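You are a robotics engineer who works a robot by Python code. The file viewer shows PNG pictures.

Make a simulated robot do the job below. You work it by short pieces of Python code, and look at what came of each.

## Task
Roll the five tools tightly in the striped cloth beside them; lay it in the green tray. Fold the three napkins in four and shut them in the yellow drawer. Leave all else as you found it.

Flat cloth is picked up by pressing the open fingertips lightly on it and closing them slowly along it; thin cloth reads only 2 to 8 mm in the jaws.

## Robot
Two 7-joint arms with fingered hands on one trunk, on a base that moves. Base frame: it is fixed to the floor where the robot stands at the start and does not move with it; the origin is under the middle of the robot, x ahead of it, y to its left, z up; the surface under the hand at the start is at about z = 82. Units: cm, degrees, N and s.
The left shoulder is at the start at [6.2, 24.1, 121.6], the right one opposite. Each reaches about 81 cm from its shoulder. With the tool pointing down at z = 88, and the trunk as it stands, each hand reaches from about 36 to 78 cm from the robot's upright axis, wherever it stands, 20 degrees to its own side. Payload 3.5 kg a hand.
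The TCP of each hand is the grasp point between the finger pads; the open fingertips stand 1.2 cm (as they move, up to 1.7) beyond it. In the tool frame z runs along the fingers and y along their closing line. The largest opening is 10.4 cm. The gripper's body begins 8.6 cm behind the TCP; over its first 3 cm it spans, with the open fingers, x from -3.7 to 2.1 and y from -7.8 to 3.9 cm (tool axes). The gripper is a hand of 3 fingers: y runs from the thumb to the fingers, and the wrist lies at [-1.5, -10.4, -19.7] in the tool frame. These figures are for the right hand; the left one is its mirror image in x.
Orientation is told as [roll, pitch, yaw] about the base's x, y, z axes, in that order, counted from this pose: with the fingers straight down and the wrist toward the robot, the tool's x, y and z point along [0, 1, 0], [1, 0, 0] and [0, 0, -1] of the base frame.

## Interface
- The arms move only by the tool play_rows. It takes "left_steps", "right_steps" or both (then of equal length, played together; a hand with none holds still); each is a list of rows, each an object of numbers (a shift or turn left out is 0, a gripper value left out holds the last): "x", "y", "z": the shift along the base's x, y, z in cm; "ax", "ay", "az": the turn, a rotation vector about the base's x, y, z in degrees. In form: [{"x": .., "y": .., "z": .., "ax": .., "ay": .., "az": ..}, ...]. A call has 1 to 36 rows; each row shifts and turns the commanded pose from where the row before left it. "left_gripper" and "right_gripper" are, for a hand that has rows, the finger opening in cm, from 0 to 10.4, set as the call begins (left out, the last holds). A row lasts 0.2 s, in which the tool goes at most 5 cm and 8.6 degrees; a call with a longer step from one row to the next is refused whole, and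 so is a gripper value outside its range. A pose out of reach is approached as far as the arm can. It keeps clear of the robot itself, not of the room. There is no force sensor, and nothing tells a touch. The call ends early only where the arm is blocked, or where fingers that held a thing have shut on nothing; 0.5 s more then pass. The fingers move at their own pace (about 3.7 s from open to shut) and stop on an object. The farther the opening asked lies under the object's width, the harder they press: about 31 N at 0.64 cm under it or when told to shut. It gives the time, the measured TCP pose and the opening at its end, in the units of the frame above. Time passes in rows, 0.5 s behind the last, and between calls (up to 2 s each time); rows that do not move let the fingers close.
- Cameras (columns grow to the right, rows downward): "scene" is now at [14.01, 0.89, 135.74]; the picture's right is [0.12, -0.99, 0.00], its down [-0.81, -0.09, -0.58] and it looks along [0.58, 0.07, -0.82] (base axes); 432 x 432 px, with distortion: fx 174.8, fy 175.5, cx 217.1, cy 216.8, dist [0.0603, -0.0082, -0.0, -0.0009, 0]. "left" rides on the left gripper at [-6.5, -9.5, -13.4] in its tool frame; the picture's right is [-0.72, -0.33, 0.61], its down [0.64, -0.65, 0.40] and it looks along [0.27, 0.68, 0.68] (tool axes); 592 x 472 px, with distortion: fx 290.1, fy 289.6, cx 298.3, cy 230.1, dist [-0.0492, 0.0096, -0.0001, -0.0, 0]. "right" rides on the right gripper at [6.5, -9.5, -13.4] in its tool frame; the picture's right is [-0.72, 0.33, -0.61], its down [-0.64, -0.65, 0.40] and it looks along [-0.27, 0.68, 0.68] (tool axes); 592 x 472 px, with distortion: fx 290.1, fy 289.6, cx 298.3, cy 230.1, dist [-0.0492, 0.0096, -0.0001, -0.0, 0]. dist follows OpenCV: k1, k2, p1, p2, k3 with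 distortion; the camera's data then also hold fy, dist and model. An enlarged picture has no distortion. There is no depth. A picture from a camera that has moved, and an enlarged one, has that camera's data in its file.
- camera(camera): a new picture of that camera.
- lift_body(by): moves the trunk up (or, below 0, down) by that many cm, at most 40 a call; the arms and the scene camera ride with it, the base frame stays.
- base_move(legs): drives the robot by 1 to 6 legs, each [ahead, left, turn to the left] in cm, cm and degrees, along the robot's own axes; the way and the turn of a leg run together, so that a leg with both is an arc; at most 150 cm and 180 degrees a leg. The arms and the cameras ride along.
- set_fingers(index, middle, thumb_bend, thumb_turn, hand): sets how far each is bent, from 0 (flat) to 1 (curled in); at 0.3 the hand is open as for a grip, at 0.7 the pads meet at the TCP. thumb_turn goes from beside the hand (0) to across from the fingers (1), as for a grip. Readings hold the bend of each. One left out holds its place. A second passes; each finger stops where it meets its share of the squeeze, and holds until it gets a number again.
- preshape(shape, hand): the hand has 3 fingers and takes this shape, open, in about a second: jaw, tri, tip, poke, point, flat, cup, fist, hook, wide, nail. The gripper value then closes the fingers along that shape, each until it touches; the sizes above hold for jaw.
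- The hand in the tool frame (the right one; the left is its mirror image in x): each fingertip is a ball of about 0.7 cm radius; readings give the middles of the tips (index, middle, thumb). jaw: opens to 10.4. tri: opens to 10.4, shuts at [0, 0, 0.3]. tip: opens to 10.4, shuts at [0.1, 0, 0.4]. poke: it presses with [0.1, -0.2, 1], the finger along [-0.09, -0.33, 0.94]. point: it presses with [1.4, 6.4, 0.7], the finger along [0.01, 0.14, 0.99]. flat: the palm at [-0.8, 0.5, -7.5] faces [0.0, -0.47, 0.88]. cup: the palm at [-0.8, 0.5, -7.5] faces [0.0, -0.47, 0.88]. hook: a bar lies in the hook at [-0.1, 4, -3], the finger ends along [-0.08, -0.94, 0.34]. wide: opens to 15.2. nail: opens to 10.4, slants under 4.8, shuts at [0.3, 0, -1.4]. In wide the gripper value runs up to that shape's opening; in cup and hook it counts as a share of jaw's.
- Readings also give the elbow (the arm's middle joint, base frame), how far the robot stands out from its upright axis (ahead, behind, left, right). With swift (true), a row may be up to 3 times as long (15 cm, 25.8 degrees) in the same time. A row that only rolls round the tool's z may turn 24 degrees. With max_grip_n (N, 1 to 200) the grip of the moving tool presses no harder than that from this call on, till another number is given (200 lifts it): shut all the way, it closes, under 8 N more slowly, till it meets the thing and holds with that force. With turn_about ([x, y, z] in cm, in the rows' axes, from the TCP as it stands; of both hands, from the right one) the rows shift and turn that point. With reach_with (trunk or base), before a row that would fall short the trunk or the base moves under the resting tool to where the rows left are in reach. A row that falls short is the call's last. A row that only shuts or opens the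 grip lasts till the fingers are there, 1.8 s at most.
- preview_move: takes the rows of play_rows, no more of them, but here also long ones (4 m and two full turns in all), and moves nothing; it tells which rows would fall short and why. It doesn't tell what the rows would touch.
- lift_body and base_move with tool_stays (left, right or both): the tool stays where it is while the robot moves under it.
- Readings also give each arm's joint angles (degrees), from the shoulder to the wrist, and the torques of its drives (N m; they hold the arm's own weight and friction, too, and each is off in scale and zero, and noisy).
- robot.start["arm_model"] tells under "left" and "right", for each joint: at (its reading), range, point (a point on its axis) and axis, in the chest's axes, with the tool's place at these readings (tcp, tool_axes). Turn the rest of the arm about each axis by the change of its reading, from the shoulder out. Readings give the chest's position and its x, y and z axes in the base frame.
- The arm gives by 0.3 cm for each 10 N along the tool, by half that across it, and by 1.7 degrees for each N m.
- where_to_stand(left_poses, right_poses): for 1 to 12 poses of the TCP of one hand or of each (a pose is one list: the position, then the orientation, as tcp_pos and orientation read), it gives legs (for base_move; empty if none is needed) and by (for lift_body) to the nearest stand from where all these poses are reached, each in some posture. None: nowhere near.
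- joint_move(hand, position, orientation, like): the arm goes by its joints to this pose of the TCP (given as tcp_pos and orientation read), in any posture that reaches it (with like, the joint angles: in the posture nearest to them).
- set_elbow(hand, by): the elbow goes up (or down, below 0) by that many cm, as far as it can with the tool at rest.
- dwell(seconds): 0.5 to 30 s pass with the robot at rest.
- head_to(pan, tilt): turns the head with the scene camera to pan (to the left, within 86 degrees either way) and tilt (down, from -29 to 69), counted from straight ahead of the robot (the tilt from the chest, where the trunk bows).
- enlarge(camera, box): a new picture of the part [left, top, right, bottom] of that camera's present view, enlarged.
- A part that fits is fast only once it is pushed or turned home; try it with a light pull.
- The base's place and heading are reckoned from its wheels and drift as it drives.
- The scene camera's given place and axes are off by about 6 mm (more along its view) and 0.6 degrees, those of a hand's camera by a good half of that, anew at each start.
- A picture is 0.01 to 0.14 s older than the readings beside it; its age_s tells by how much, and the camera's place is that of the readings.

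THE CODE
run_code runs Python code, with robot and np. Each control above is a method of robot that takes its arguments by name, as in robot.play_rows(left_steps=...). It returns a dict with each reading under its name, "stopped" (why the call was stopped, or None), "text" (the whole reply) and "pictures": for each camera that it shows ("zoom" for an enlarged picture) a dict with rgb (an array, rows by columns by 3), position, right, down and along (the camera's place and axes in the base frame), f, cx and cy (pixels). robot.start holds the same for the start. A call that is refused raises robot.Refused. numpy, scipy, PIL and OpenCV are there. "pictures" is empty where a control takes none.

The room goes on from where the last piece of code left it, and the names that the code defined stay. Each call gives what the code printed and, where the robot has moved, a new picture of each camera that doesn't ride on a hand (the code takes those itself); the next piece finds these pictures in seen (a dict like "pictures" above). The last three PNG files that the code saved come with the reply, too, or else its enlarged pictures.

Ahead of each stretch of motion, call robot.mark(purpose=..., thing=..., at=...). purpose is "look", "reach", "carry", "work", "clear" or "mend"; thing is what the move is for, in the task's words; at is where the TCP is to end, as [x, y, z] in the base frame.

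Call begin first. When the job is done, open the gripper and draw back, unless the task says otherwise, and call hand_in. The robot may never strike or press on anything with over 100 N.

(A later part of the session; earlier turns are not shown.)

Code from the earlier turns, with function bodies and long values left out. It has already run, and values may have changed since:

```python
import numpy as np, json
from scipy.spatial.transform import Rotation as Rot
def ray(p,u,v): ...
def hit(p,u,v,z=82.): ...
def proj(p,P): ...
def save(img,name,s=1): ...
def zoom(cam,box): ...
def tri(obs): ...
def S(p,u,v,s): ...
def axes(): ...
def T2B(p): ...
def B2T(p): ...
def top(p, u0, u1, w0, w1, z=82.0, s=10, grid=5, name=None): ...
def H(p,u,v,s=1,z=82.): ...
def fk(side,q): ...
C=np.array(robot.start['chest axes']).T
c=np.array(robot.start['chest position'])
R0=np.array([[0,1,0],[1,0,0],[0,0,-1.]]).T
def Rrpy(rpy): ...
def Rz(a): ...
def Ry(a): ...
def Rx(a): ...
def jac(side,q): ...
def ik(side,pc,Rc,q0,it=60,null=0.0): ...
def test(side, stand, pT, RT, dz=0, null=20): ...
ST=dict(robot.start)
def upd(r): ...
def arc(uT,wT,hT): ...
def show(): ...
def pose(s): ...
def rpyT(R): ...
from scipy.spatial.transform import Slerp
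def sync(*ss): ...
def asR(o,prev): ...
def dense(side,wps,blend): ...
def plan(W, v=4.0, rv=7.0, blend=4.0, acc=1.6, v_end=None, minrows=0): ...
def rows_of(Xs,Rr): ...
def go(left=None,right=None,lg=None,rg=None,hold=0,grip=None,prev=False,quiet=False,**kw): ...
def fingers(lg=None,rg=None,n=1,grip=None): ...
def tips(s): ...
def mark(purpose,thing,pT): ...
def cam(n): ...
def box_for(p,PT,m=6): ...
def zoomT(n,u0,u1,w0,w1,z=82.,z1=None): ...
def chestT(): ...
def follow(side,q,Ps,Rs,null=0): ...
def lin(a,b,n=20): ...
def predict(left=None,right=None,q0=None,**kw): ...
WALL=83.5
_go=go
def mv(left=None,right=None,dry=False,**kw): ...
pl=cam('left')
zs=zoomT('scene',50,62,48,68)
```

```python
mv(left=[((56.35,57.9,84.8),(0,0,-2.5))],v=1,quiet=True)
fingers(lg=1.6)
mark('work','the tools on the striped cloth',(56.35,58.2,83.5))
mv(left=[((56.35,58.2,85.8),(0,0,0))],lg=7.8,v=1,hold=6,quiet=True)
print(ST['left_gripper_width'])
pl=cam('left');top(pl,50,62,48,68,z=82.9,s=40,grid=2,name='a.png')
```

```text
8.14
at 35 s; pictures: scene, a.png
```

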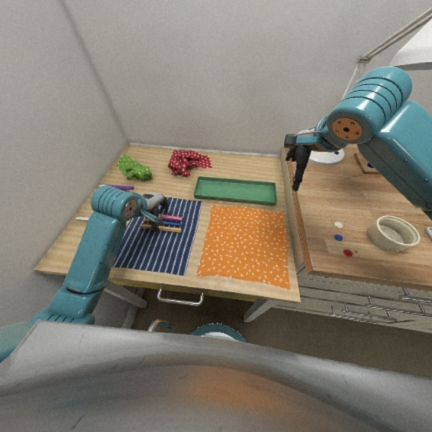

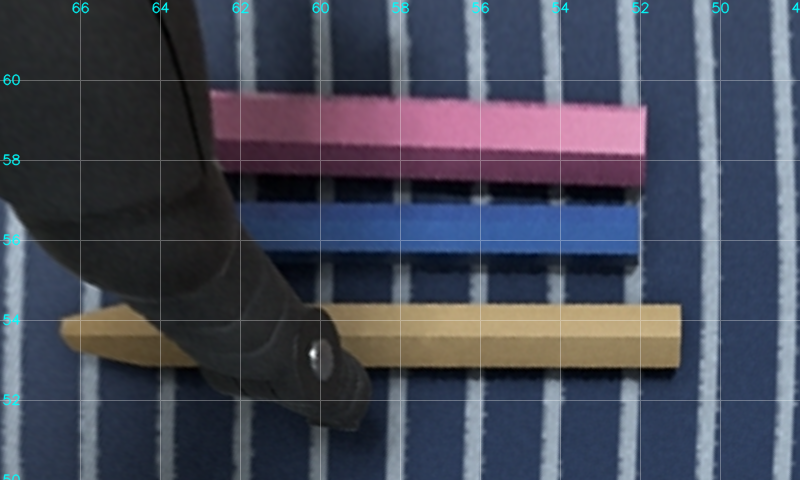

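```python
mv(left=[((56.25,58.2,83.6),(0,0,0))],v=1.5,quiet=True)
fingers(lg=4.6,grip=2,n=5);print(ST['left_gripper_width'],tips('left').round(2))
pl=cam('left');top(pl,50,62,48,68,z=82.9,s=40,grid=2,name='a.png');save(pl['rgb'],'b.png',1.5)
```

```text
4.58 [[59.32 57.67 83.22]
 [59.31 59.41 83.1 ]
 [53.21 58.33 83.19]]
at 38 s; pictures: scene, a.png, b.png
```

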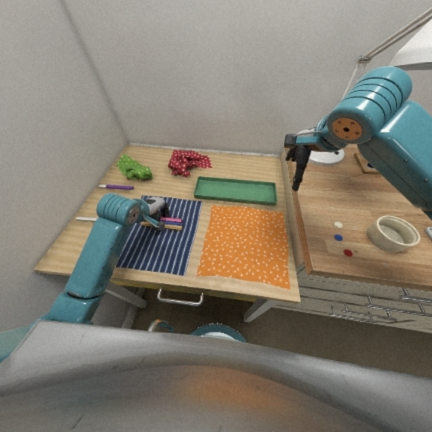

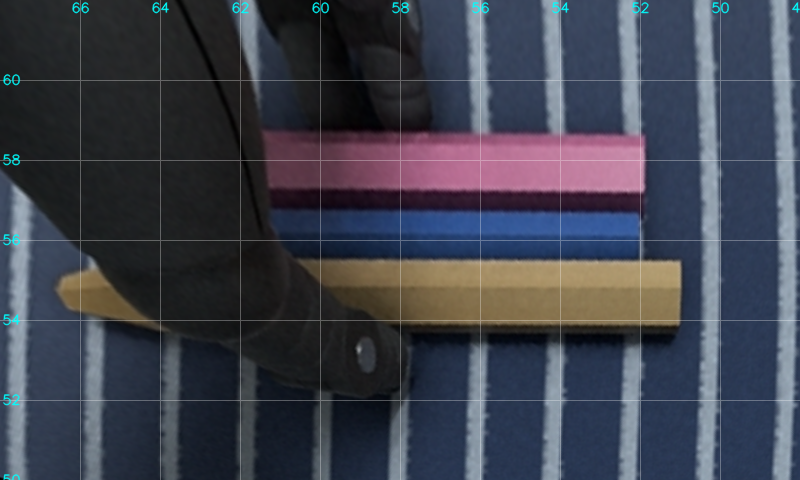

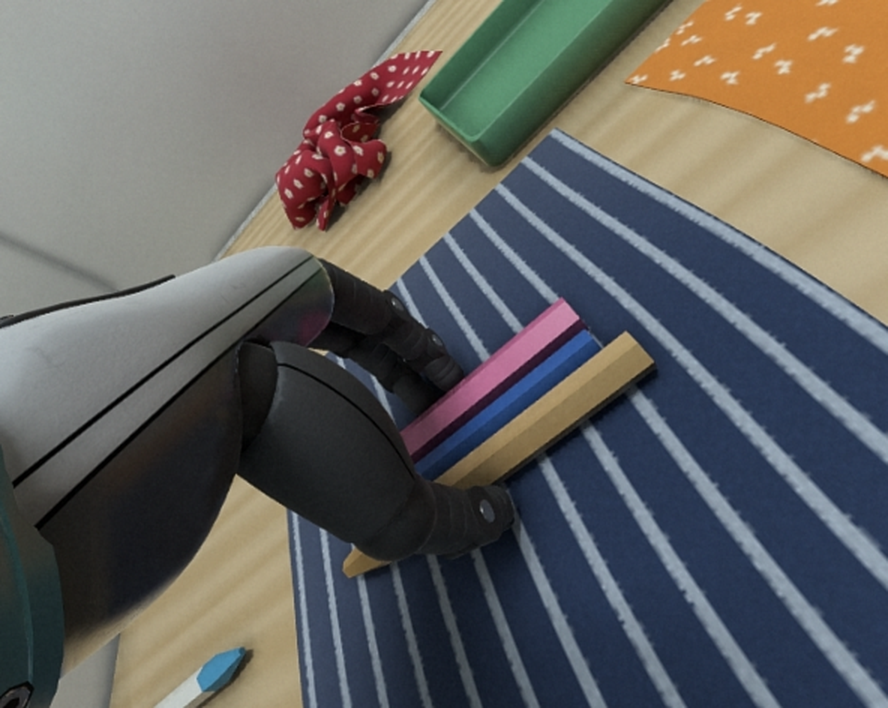

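```python
mark('clear','the tools on the striped cloth',(56.25,58.2,88))
fingers(lg=5.8,grip=8)
mv(left=[((56.25,58.2,86),None)],v=2,quiet=True)
mark('reach','purple tool',(70.8,81.5,86.3))
mv(left=[((58,60,89),None),((70,79.5,89),(0,0,2.5)),((70.8,81.5,86.3),None)],lg=3.2,blend=3)
pl=cam('left');save(pl['rgb'],'a.png',1.5);top(pl,64,80,68,92,z=82.8,s=30,grid=2,name='b.png')
zs=zoomT('scene',50,62,48,68);save(zs['rgb'],'c.png',2)
```

```text
t 42.5 stop None | base [10.2 33.2] 1.2 out [68.0, 24.0, 53.0, 46.0] chest [ 14.3  33.3 121.8]
  left [70.85 81.56 86.3 ] [-0.1  0.1  2.3] w 3.08 [0.58, 0.57, 0.59, 1.0] elb [ 34.  73. 103.] q [ 46.  29.   3.  58.  32. -66. -18.]
  right [ 64.22  18.96 104.08] [0.  0.1 1.2] w 10.36 [0.3, 0.3, 0.3, 0.97] elb [ 42.  -5. 112.] q [ 71.  33. -52. 110.  42. -99.  55.]
at 42 s; pictures: scene, a.png, b.png, c.png
```

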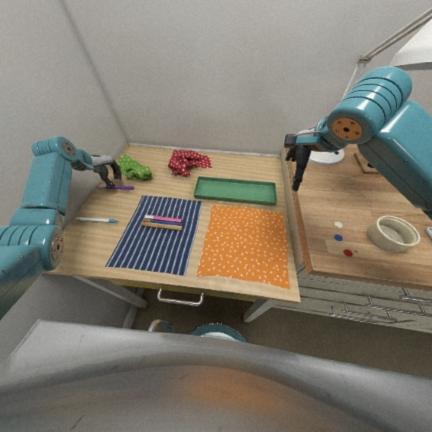

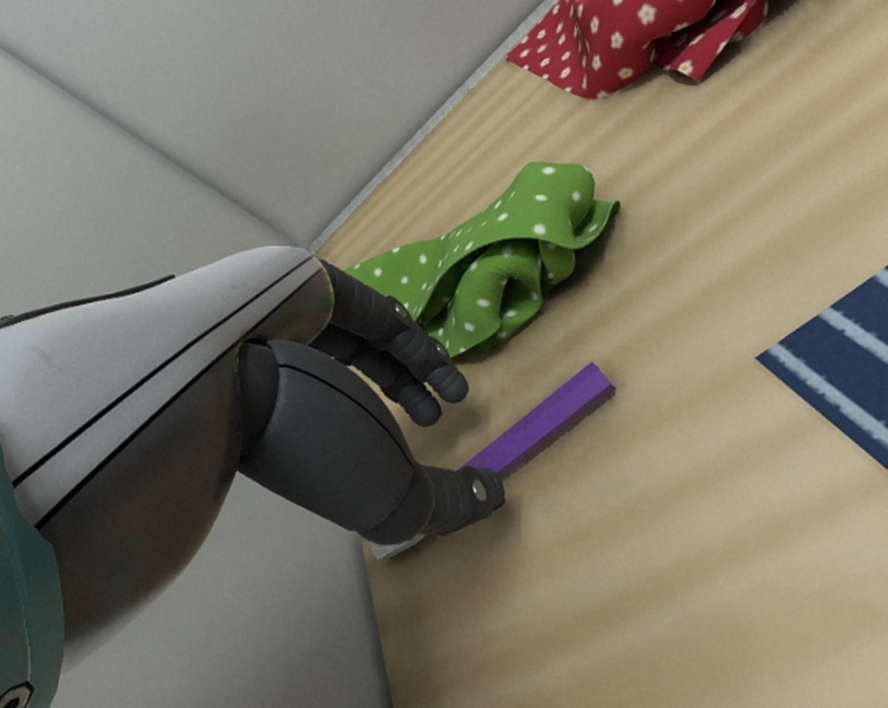

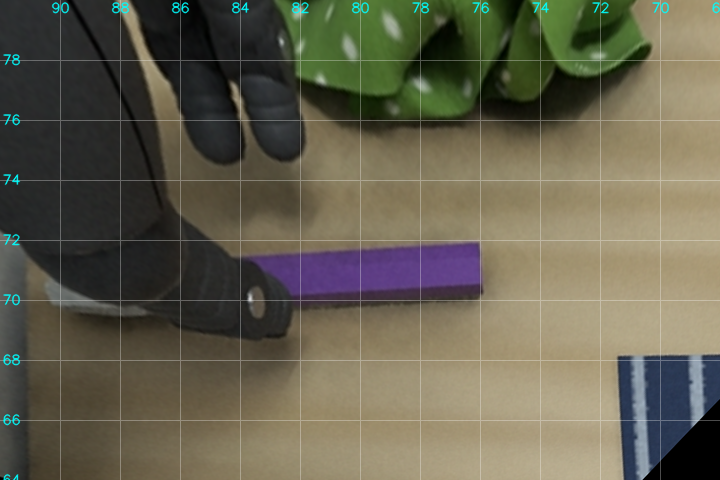

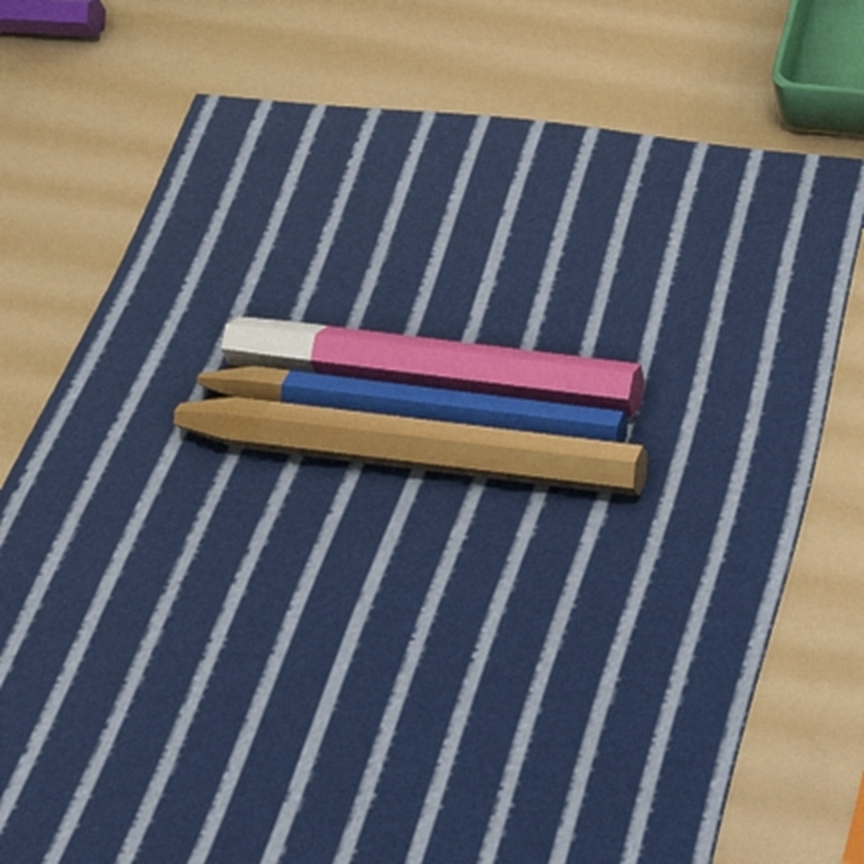

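```python
mv(left=[((70.65,81.7,83.2),(0,0,3))],v=2,acc=.8,quiet=True)
fingers(lg=0,grip=8);print(ST['left_gripper_width'],tips('left').round(2))
mark('carry','purple tool',(55.7,57.6,85.05))
mv(left=[((70,80.5,89),None),((55.8,58,89),(0,0,0)),((55.7,57.6,85.1),None)],blend=3.5,acc=1.2,v_end=.4)
pl=cam('left');save(zoom('left',[180,160,480,400])['rgb'],'a.png',1.5);top(pl,50,62,48,68,z=84.5,s=40,grid=2,name='c.png')
zs=zoomT('scene',50,62,48,68);save(zs['rgb'],'b.png',2)
```

```text
1.31 [[72.04 81.3  82.98]
 [71.7  82.99 82.93]
 [69.4  81.69 83.  ]]
t 48.8 stop None | base [10.2 33.2] 1.2 out [62.0, 24.0, 38.0, 46.0] chest [ 14.3  33.3 121.8]
  left [55.79 57.66 85.06] [-0.3  0.1 -0. ] w 1.2 [0.66, 0.66, 0.65, 1.0] elb [21. 65. 93.] q [ 11.  15.  -8. 120.   9. -85.  13.]
  right [ 64.22  18.97 104.08] [0.  0.1 1.2] w 10.36 [0.3, 0.3, 0.3, 0.97] elb [ 42.  -5. 112.] q [ 71.  33. -52. 110.  42. -99.  55.]
at 49 s; pictures: scene, a.png, c.png, b.png
```

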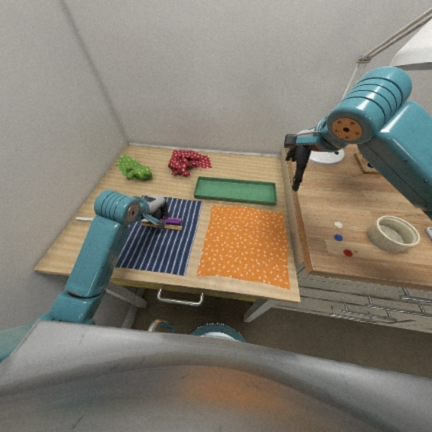

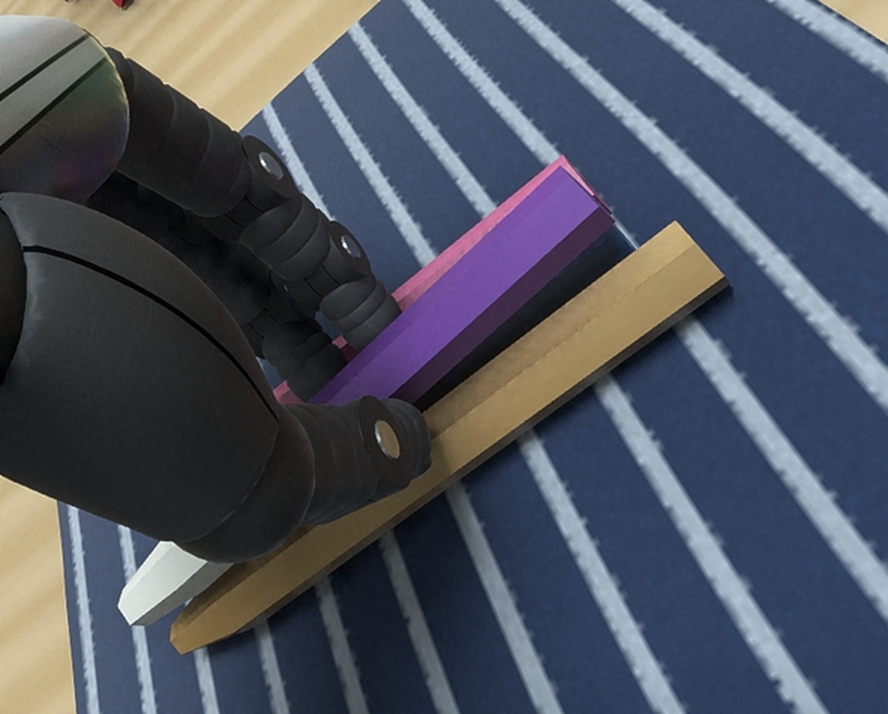

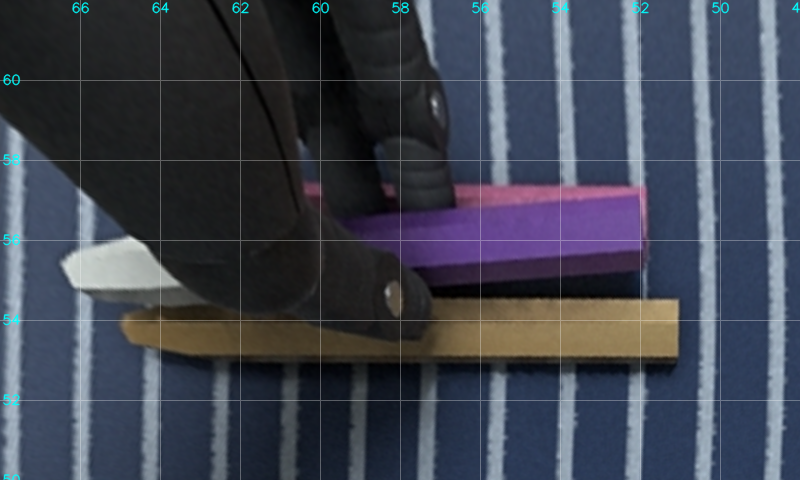

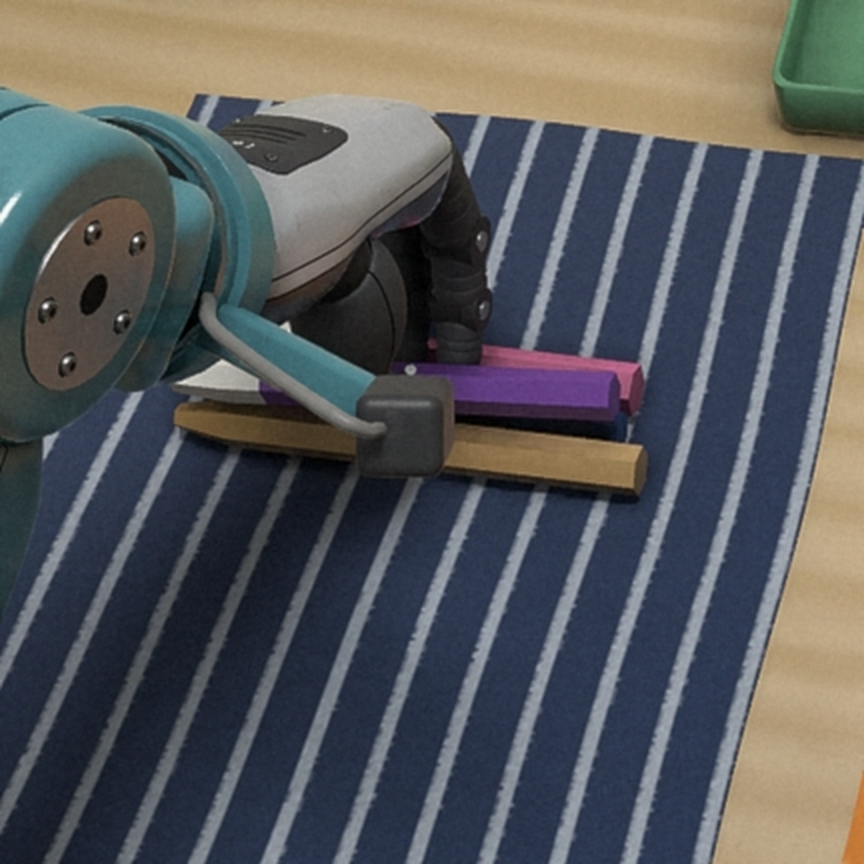

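```python
mv(left=[((55.7,57.6,85.0),(0,0,-4.3))],v=1,rv=3,quiet=True)
mark('clear','purple tool',(55.7,57.6,89))
fingers(lg=2.3)
mv(left=[((55.7,57.6,87),None)],v=2,quiet=True)
mark('reach','white tool',(54.2,81,86.3))
mv(left=[((55.5,60,89.5),(0,0,-3)),((54.2,80,89),(0,0,2)),((54.2,81,86.3),(0,0,2.3))],lg=3.2,blend=3)
pl=cam('left');top(pl,46,62,68,92,z=82.7,s=30,grid=2,name='b.png')
zs=zoomT('scene',50,62,48,68);save(zs['rgb'],'c.png',2)
```

```text
t 53.9 stop None | base [10.2 33.2] 1.2 out [62.0, 24.0, 53.0, 46.0] chest [ 14.3  33.3 121.8]
  left [54.25 81.08 86.26] [0.  0.1 2.2] w 3.28 [0.58, 0.58, 0.58, 1.0] elb [19. 75. 97.] q [  8.  32.  23. 103.  39. -78. -10.]
  right [ 64.22  18.96 104.08] [0.  0.1 1.2] w 10.36 [0.3, 0.3, 0.3, 0.97] elb [ 42.  -5. 112.] q [ 71.  33. -52. 110.  42. -99.  55.]
at 54 s; pictures: scene, b.png, c.png
```

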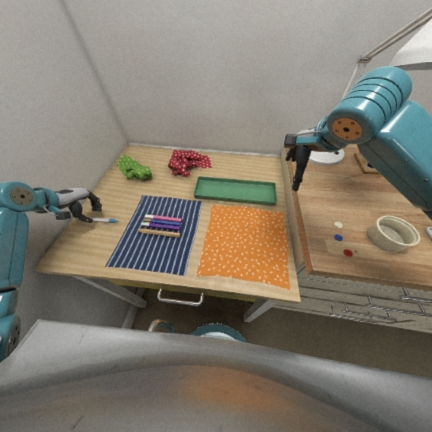

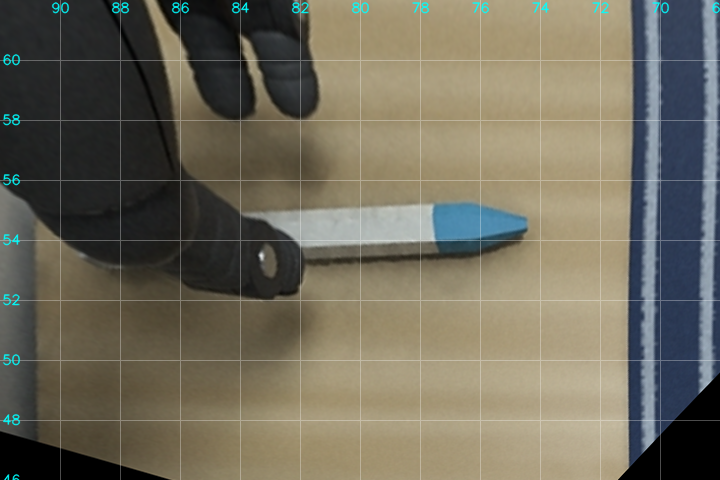

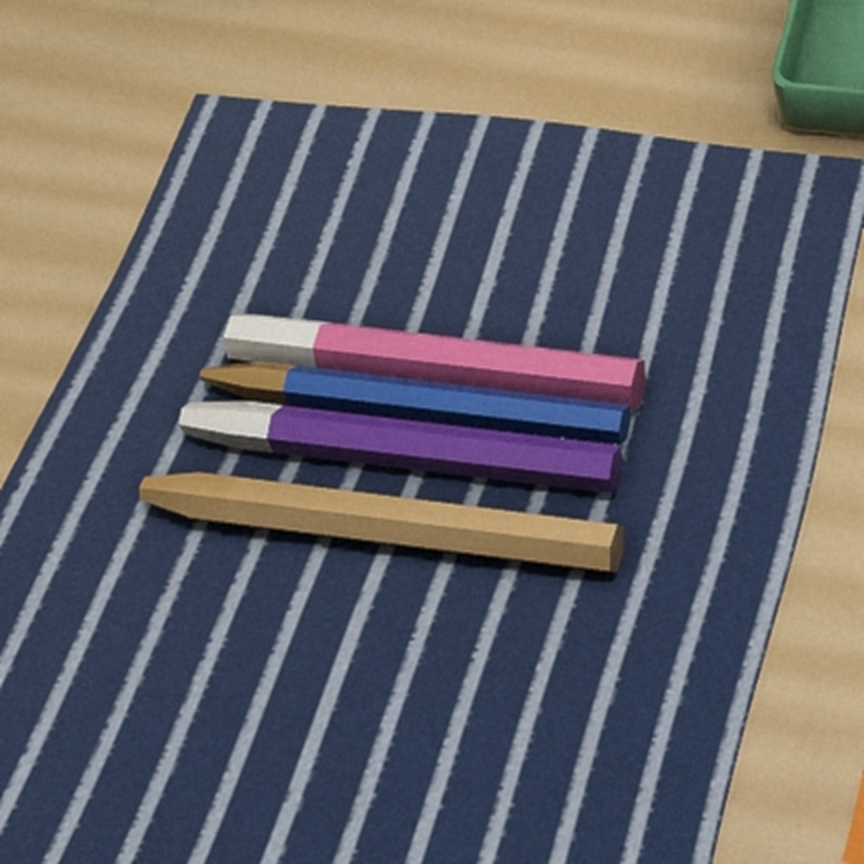

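```python
top(zs,46,62,48,68,z=82.95,s=40,grid=2,name='c.png')
mv(left=[((54.2,81.5,83.2),(0,0,2.3))],v=2,acc=.8,quiet=True)
fingers(lg=0,grip=8);print(ST['left_gripper_width'],tips('left').round(2))
mark('carry','white tool',(53.3,58,85.1))
mv(left=[((54.2,80.5,89),None),((53.3,58.4,89),(0,0,-2)),((53.3,58,85.2),None)],blend=3.5,acc=1.2,v_end=.4)
pl=cam('left');save(zoom('left',[180,160,480,400])['rgb'],'a.png',1.5);top(pl,46,62,48,68,z=84.7,s=40,grid=2,name='b.png')
```

```text
0.9 [[55.24 80.96 82.96]
 [55.15 82.64 82.85]
 [52.71 81.43 82.93]]
t 60.2 stop None | base [10.2 33.2] 1.2 out [62.0, 24.0, 39.0, 46.0] chest [ 14.3  33.3 121.8]
  left [53.37 58.05 85.11] [-0.1  0.  -1.9] w 0.82 [0.69, 0.68, 0.66, 1.0] elb [19. 66. 93.] q [  7.  17.  -6. 125.  11. -85.  12.]
  right [ 64.22  18.97 104.08] [0.  0.1 1.2] w 10.36 [0.3, 0.3, 0.3, 0.97] elb [ 42.  -5. 112.] q [ 71.  33. -52. 110.  42. -99.  55.]
at 60 s; pictures: scene, c.png, a.png, b.png
```

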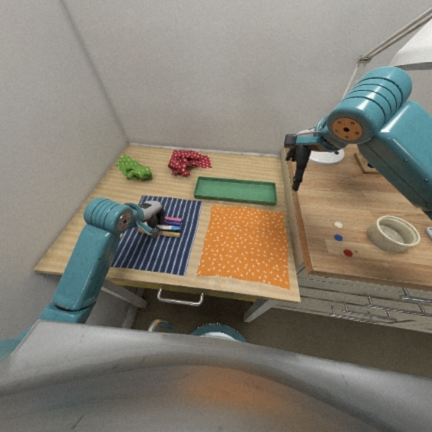

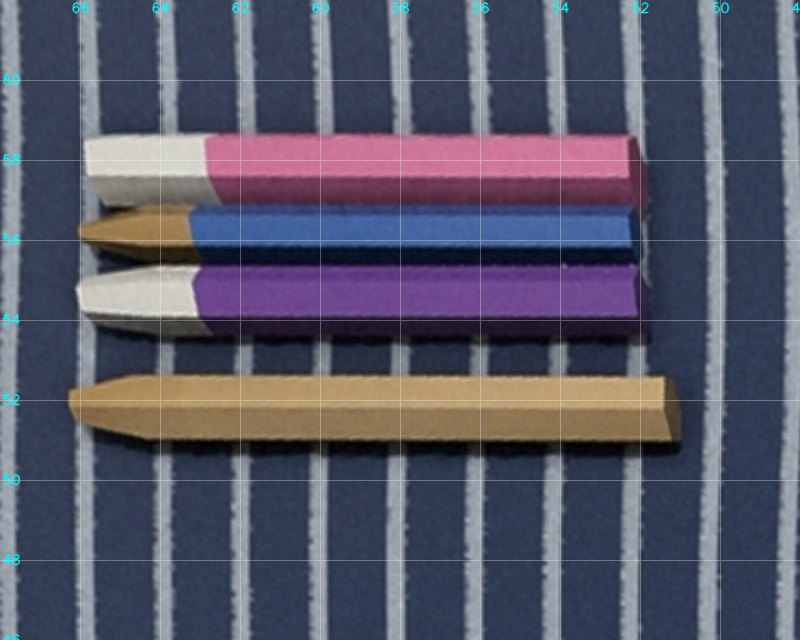

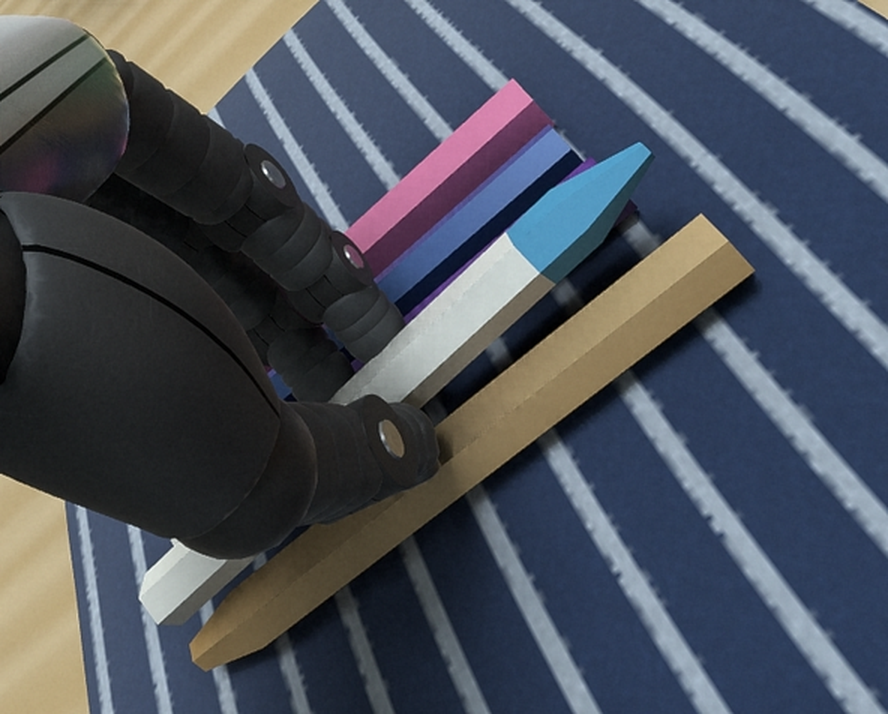

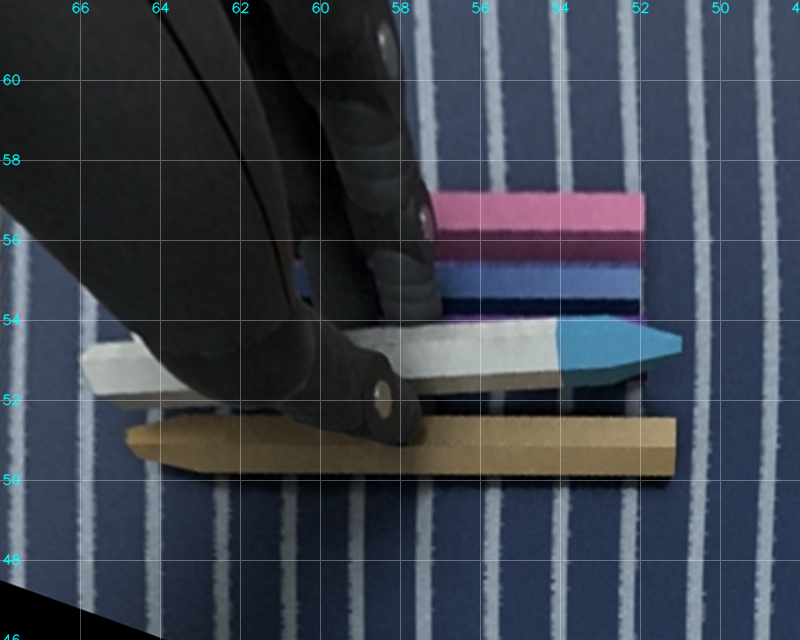

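```python
mv(left=[((53.35,57.9,85.0),(0,0,-5.2))],v=1,rv=3,quiet=True)
mark('clear','white tool',(54,58,88))
fingers(lg=1.7)
mv(left=[((54,58,88),(0,0,0))],v=2,lg=4)
pl=cam('left');save(pl['rgb'],'a.png',1.5);top(pl,44,72,44,74,z=82.95,s=28,grid=2,name='b.png')
```

```text
t 63.1 stop None | base [10.2 33.2] 1.2 out [62.0, 24.0, 38.0, 46.0] chest [ 14.3  33.3 121.8]
  left [54.1  58.04 87.97] [-0.1  0.   0.1] w 3.79 [0.55, 0.54, 0.56, 1.0] elb [21. 66. 93.] q [ 11.  16.  -6. 127.  11. -92.  14.]
  right [ 64.22  18.96 104.08] [0.  0.1 1.2] w 10.36 [0.3, 0.3, 0.3, 0.97] elb [ 42.  -5. 112.] q [ 71.  33. -52. 110.  42. -99.  55.]
at 63 s; pictures: scene, a.png, b.png
```

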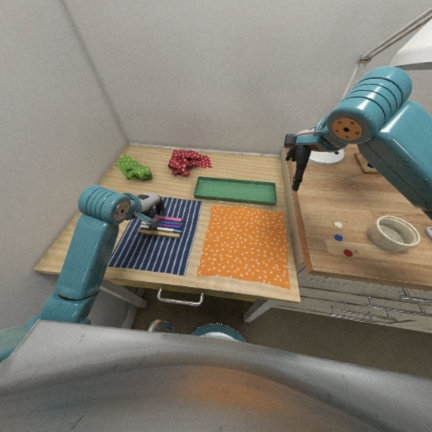

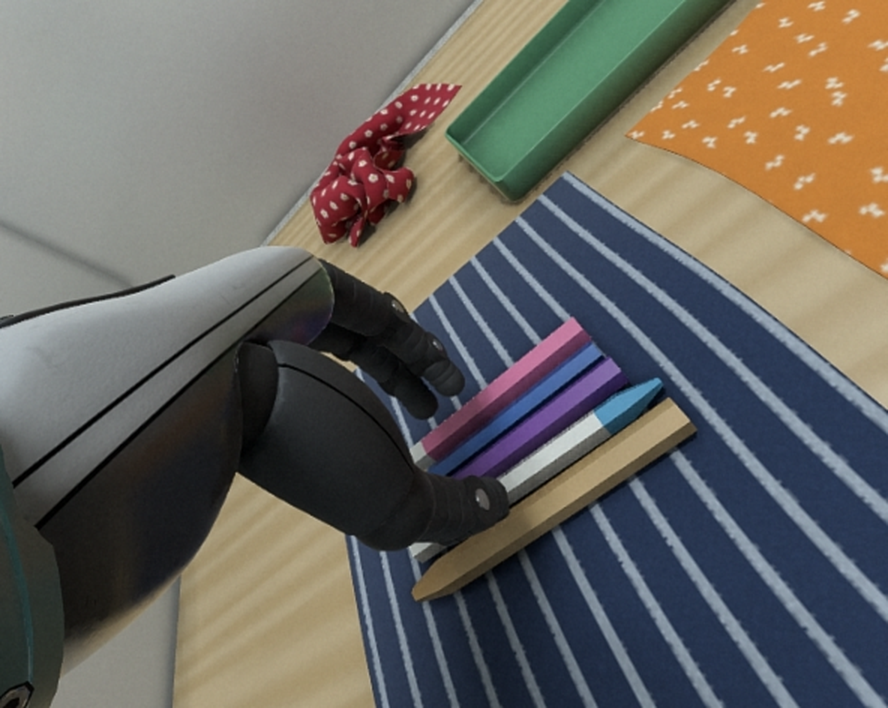

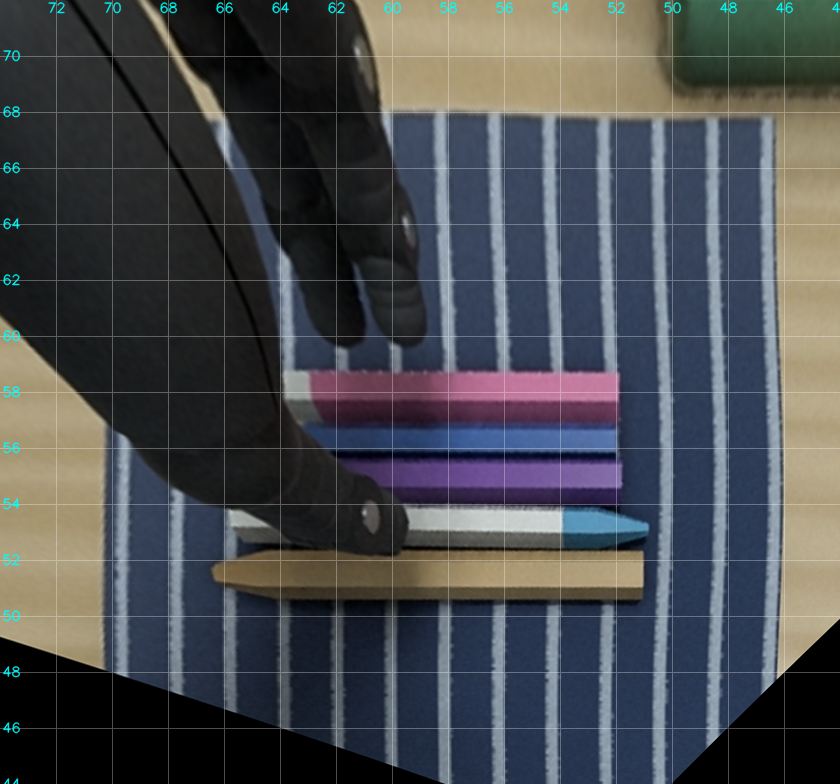

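```python
def ori(side,pitch=0,roll=0,yaw=0):
    # roll>0: wrist leans outward; yaw>0: wrist swings outward; pitch about the table's width axis last
    sg=1 if side=='left' else -1
    return Ry(pitch)@Rz(-sg*yaw)@Rx(-sg*roll)@R0
def simseq(stand,side,seq,q=None,dz=0):
    Rs=Rz(stand[2]); cT=np.array([stand[0],stand[1],0])+Rs@(c+[0,0,dz]); CT=Rs@C
    q=np.array(ST[side+'_joint angles'] if q is None else q,float)
    p,R,_,_=jac(side,q); p=CT@p+cT; R=CT@R
    for P1,R1 in seq:
        sl=Slerp([0,1],Rot.from_matrix([R,R1])); em=0
        for t in np.linspace(0,1,12)[1:]:
            q,e,P=ik(side,CT.T@(p+(np.array(P1)-p)*t-cT),CT.T@sl(t).as_matrix(),q,it=25); em=max(em,e)
        p=np.array(P1,float);R=R1
        eb=CT@P[3]+cT
        print('  ',side[0],np.round(P1),q.round(),'err %.1f'%em,'elbT',eb.round(),'elb robot',(Rs.T@(eb-[stand[0],stand[1],0])).round(),'wrist robot',(Rs.T@(CT@P[5]+cT-[stand[0],stand[1],0])).round())
    return q
for st in [(9,41,18),(7,43,14)]:
    print(st)
    for s,sg in(('left',1),('right',-1)):
        simseq(st,s,[((67,58.6+sg*6.3,83),ori(s,0,5,15)),((50,58.6+sg*6.3,85),ori(s,0,5,15)),((54,58.6+sg*4.5,83.5),ori(s,0,18)),((53,58.6+sg*4.5,84.5),ori(s,-48,18)),((53,58.6+sg*4.5,84.5),ori(s,30,18))])
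```

```text
(9, 41, 18)
   l [67. 65. 83.] [ 50.  -2. -22.  56.  27. -63. -14.] err 0.0 elbT [ 30.  71. 102.] elb robot [ 29.  22. 102.] wrist robot [ 56.  13. 103.]
   l [50. 65. 85.] [ 21.  12. -21. 111.  26. -83.  -3.] err 0.0 elbT [15. 74. 93.] elb robot [16. 29. 93.] wrist robot [ 39.  18. 105.]
   l [54. 63. 84.] [ 21.   4. -16. 101.  23. -76.   7.] err 0.0 elbT [17. 70. 93.] elb robot [17. 25. 93.] wrist robot [ 42.  18. 102.]
   l [53. 63. 84.] [  4.  24. -30. 101.  51.  -0. -20.] err 0.0 elbT [ 5. 76. 93.] elb robot [ 8. 35. 93.] wrist robot [31. 21. 89.]
   l [53. 63. 84.] [  40.   -4.  -13.   79.   19. -104.   11.] err 0.0 elbT [26. 69. 98.] elb robot [25. 21. 98.] wrist robot [ 51.  15. 106.]
   r [67. 52. 83.] [ 56.  17. -64.  80.  21. -69.  62.] err 0.0 elbT [ 46.  21. 103.] elb robot [ 29. -31. 103.] wrist robot [ 48. -10. 103.]
   r [50. 52. 85.] [ 45.  19. -71. 114.   8. -94.  78.] err 0.0 elbT [43. 19. 99.] elb robot [ 25. -31.  99.] wrist robot [ 32.  -5. 105.]
   r [54. 54. 84.] [ 40.  18. -65. 107.   2. -85.  91.] err 0.0 elbT [41. 19. 98.] elb robot [ 24. -31.  98.] wrist robot [ 35.  -5. 102.]
   r [53. 54. 84.] [ 35.  15. -89.  96. -58. -88. 109.] err 0.0 elbT [37. 20. 95.] elb robot [ 20. -29.  95.] wrist robot [24. -2. 89.]
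   r [53. 54. 84.] [ 44.  13. -50.  94.  35. -92.  80.] err 0.0 elbT [43. 22. 99.] elb robot [ 26. -29.  99.] wrist robot [ 44.  -8. 106.]
(7, 43, 14)
   l [67. 65. 83.] [ 51.  -1. -21.  55.  26. -62. -12.] err 0.0 elbT [ 30.  72. 102.] elb robot [ 29.  22. 102.] wrist robot [ 56.  15. 103.]
   l [50. 65. 85.] [ 21.  11. -20. 111.  23. -82.  -1.] err 0.0 elbT [15. 75. 93.] elb robot [16. 29. 93.] wrist robot [ 39.  19. 105.]
   l [54. 63. 84.] [ 21.   3. -15. 101.  21. -76.  10.] err 0.0 elbT [17. 71. 93.] elb robot [17. 25. 93.] wrist robot [ 42.  18. 102.]
   l [53. 63. 84.] [  2.  19. -25. 101.  39.  -2. -12.] err 0.0 elbT [ 5. 76. 93.] elb robot [ 6. 33. 93.] wrist robot [31. 21. 89.]
   l [53. 63. 84.] [  40.   -4.  -12.   78.   18. -103.   13.] err 0.0 elbT [26. 70. 98.] elb robot [25. 22. 98.] wrist robot [ 51.  16. 106.]
   r [67. 52. 83.] [ 58.  14. -64.  73.  23. -64.  56.] err 0.0 elbT [ 43.  22. 104.] elb robot [ 30. -29. 104.] wrist robot [ 50.  -9. 103.]
   r [50. 52. 85.] [ 46.  19. -70. 111.  10. -90.  74.] err 0.0 elbT [ 40.  19. 100.] elb robot [ 26. -31. 100.] wrist robot [ 34.  -5. 105.]
   r [54. 54. 84.] [ 42.  17. -64. 103.   5. -81.  87.] err 0.0 elbT [38. 19. 98.] elb robot [ 24. -30.  98.] wrist robot [ 36.  -5. 102.]
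   r [53. 54. 84.] [ 34.  16. -86.  95. -59. -80. 109.] err 0.0 elbT [34. 19. 95.] elb robot [ 20. -29.  95.] wrist robot [26. -3. 89.]
   r [53. 54. 84.] [ 47.  11. -50.  89.  37. -90.  75.] err 0.0 elbT [ 40.  23. 100.] elb robot [ 27. -28. 100.] wrist robot [ 46.  -8. 106.]
at 63 s; pictures: none, as the robot has not moved
```

```python
mark('reach','far edge of the striped cloth',(67,65,86))
upd(robot.base_move(legs=[arc(7,43,13.5)],tool_stays='left'));sync();show()
pl=cam('left');pr=cam('right');top(pl,44,74,42,74,z=82.25,s=26,grid=2,name='a.png');top(pr,44,80,36,68,z=82.25,s=22,grid=2,name='b.png')
```

```text
t 65.9 stop None | base [ 7.1 43. ] 13.2 out [62.0, 24.0, 30.0, 46.0] chest [ 11.   43.8 121.8]
  left [54.15 57.72 87.95] [-0.2  0.  -0.1] w 3.8 [0.55, 0.54, 0.56, 1.0] elb [21. 68. 94.] q [ 27.  -3. -30. 105.  -3. -89.  18.]
  right [ 62.9   40.33 104.07] [ 0.   0.1 13.4] w 10.36 [0.3, 0.3, 0.3, 0.97] elb [ 46.  12. 112.] q [ 71.  33. -52. 110.  42. -99.  55.]
at 66 s; pictures: scene, a.png, b.png
```

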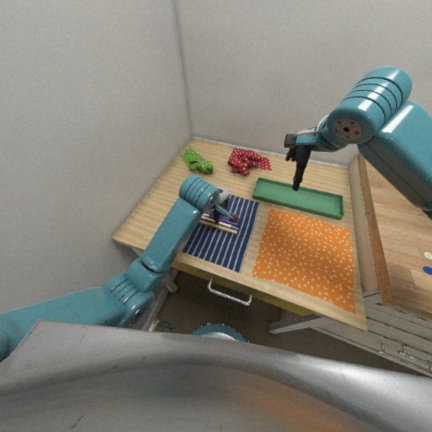

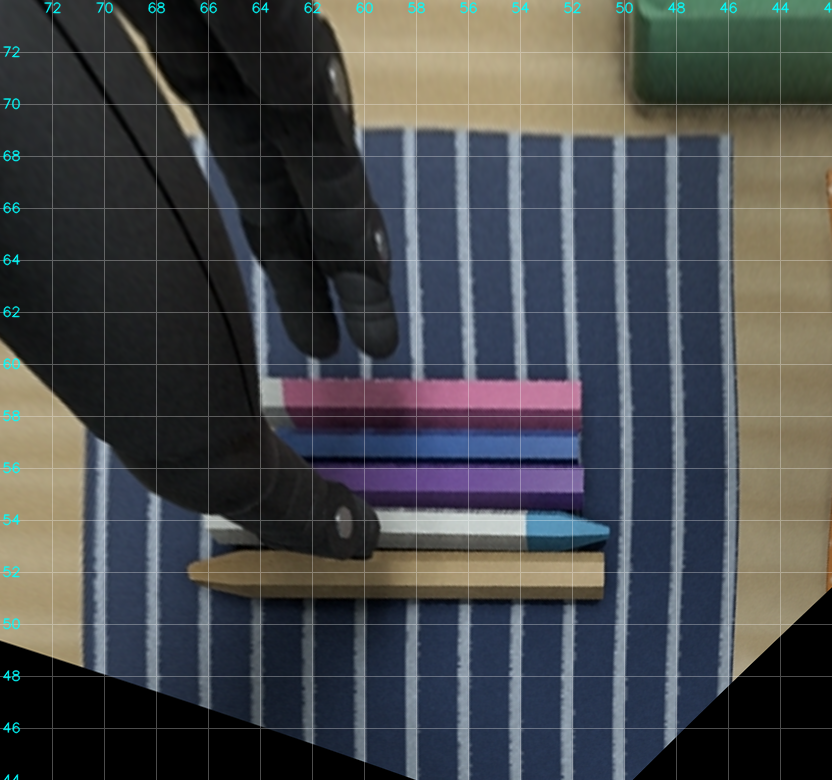

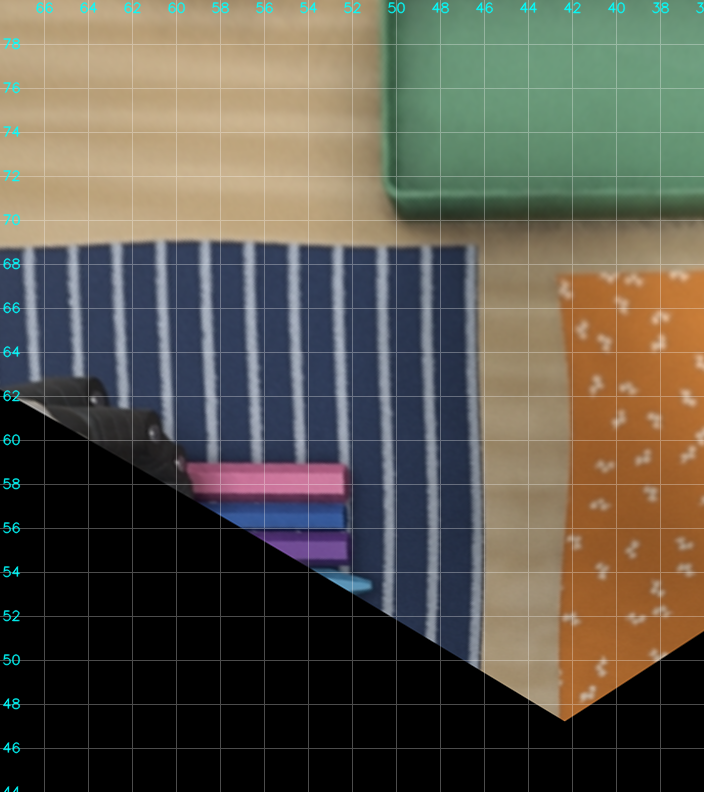

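```python
oL=ori('left',0,5,15);oR=ori('right',0,5,15)
L=[((65,65,89),oL),((67.45,64.8,85),oL)]; R=[((66.5,51,92),oR),((67.45,52.4,85),oR)]
mv(L,R,dry=True)
mv(L,R,lg=3.2,rg=3.2,v=3,acc=1.0,blend=4,hold=2)
print(tips('left').round(2),tips('right').round(2));print(ST['left_joint torques'],ST['right_joint torques'])
pl=cam('left');pr=cam('right');save(pl['rgb'],'a.png',1.5);save(pr['rgb'],'b.png',1.5)
zs=zoomT('scene',45,72,42,74,z1=100);save(zs['rgb'],'c.png',2)
```

```text
left q [ 52.  -1. -19.  57.  25. -65. -11.] elb end [ 30.  72. 102.] max w 72.4 min z 94.3 err 0.0
right q [ 60.  13. -63.  72.  25. -66.  55.] elb end [ 44.  23. 105.] max w 22.6 min z 104.8 err 0.0
9 rows: every row is in reach
left fingertips at the last pose, as now bent (base frame): [[93.6, 12.3, 84.7], [94.9, 13.4, 84.5], [90.5, 16.9, 84.7]]
right fingertips at the last pose, as now bent (base frame): [[91.0, 3.2, 84.8], [90.5, 1.6, 84.5], [79.7, 6.6, 84.8]]
t 68.5 stop None | base [ 7.1 43. ] 13.2 out [70.0, 24.0, 33.0, 36.0] chest [ 11.   43.9 121.7]
  left [67.4  64.78 85.  ] [ -5.2  -0.2 -15. ] w 3.32 [0.58, 0.58, 0.57, 1.0] elb [ 30.  75. 103.] q [ 56.   7. -36.  58.  37. -60.  -2.]
  right [67.44 52.41 84.95] [ 5.  0. 15.] w 3.01 [0.58, 0.58, 0.59, 1.0] elb [ 44.  23. 104.] q [ 60.  12. -62.  72.  24. -66.  54.]
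[[69.55 63.56 84.66]
 [69.78 65.24 84.5 ]
 [65.02 65.39 84.75]] [[69.5  53.63 84.61]
 [69.92 51.96 84.39]
 [65.15 51.82 84.68]]
[12.98, -1.1, 2.45, 5.39, 0.09, 0.48, 0.12] [12.31, 0.24, 4.45, 1.74, -0.39, 0.95, 0.22]
at 69 s; pictures: scene, a.png, b.png, c.png
```

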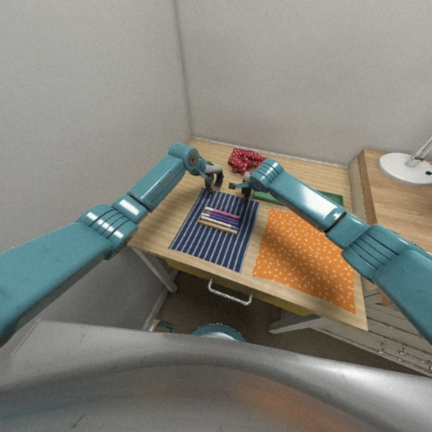

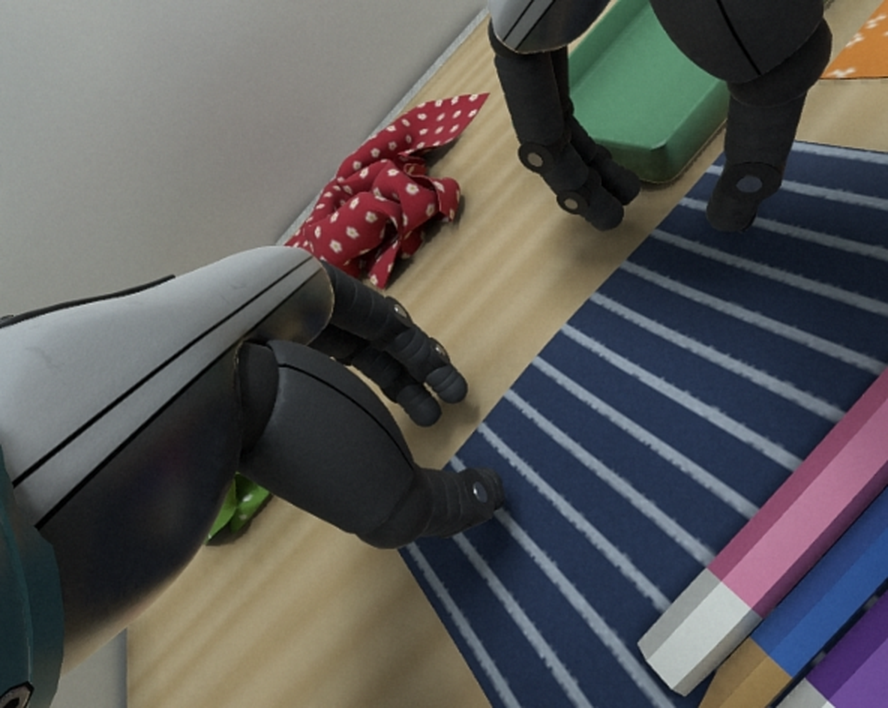

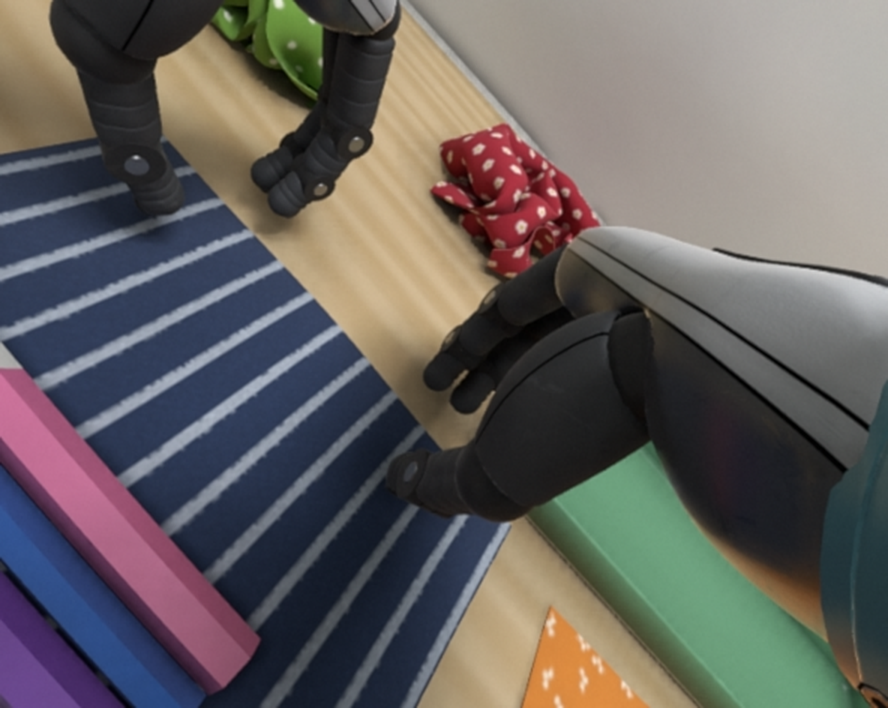

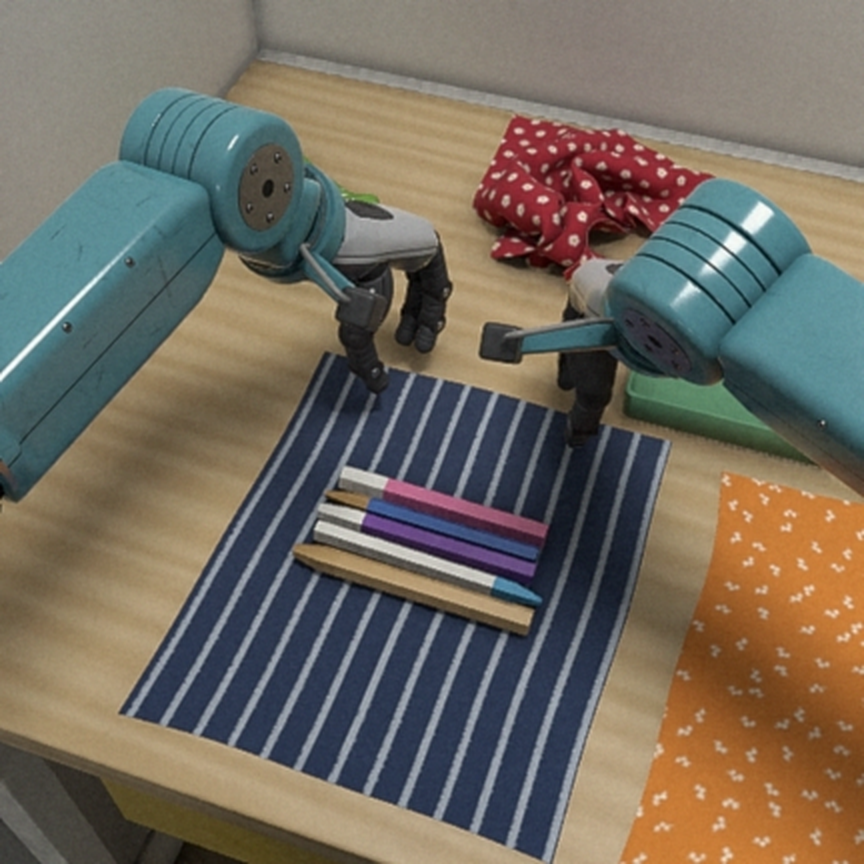

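```python
oL=ori('left',-3,2,15);oR=ori('right',-3,2,15)
mv([((67.45,64.8,83.05),oL)],[((67.45,52.5,83.05),oR)],v=.8,acc=.4)
print(tips('left').round(2),tips('right').round(2));print(ST['left_joint torques'],ST['right_joint torques'])
pl=cam('left');pr=cam('right')
save(np.hstack([zoom('left',[230,200,400,370])['rgb'],zoom('left',[320,40,560,220])['rgb']]),'a.png')
save(np.hstack([zoom('right',[200,200,370,370])['rgb'],zoom('right',[30,40,270,220])['rgb']]),'b.png')
```

```text
t 70.0 stop None | base [ 7.1 43. ] 13.2 out [70.0, 24.0, 34.0, 35.0] chest [ 10.9  43.8 121.8]
  left [67.45 64.82 83.38] [ -1.2  -2.8 -15. ] w 3.37 [0.58, 0.58, 0.57, 1.0] elb [ 30.  75. 102.] q [ 53.   7. -38.  60.  32. -56.  -1.]
  right [67.34 52.56 83.34] [ 1.3 -2.9 15.2] w 3.06 [0.58, 0.58, 0.59, 1.0] elb [ 43.  23. 104.] q [ 58.  11. -65.  71.  18. -65.  57.]
[[69.62 63.62 83.11]
 [69.86 65.3  83.05]
 [65.09 65.44 83.02]] [[69.42 53.77 83.08]
 [69.85 52.09 82.97]
 [65.04 51.9  82.89]]
[11.12, -1.61, 1.64, 3.28, -0.11, 0.2, -0.01] [10.1, 0.11, 4.1, 1.59, -0.1, 0.5, 0.1]
at 70 s; pictures: scene, a.png, b.png
```

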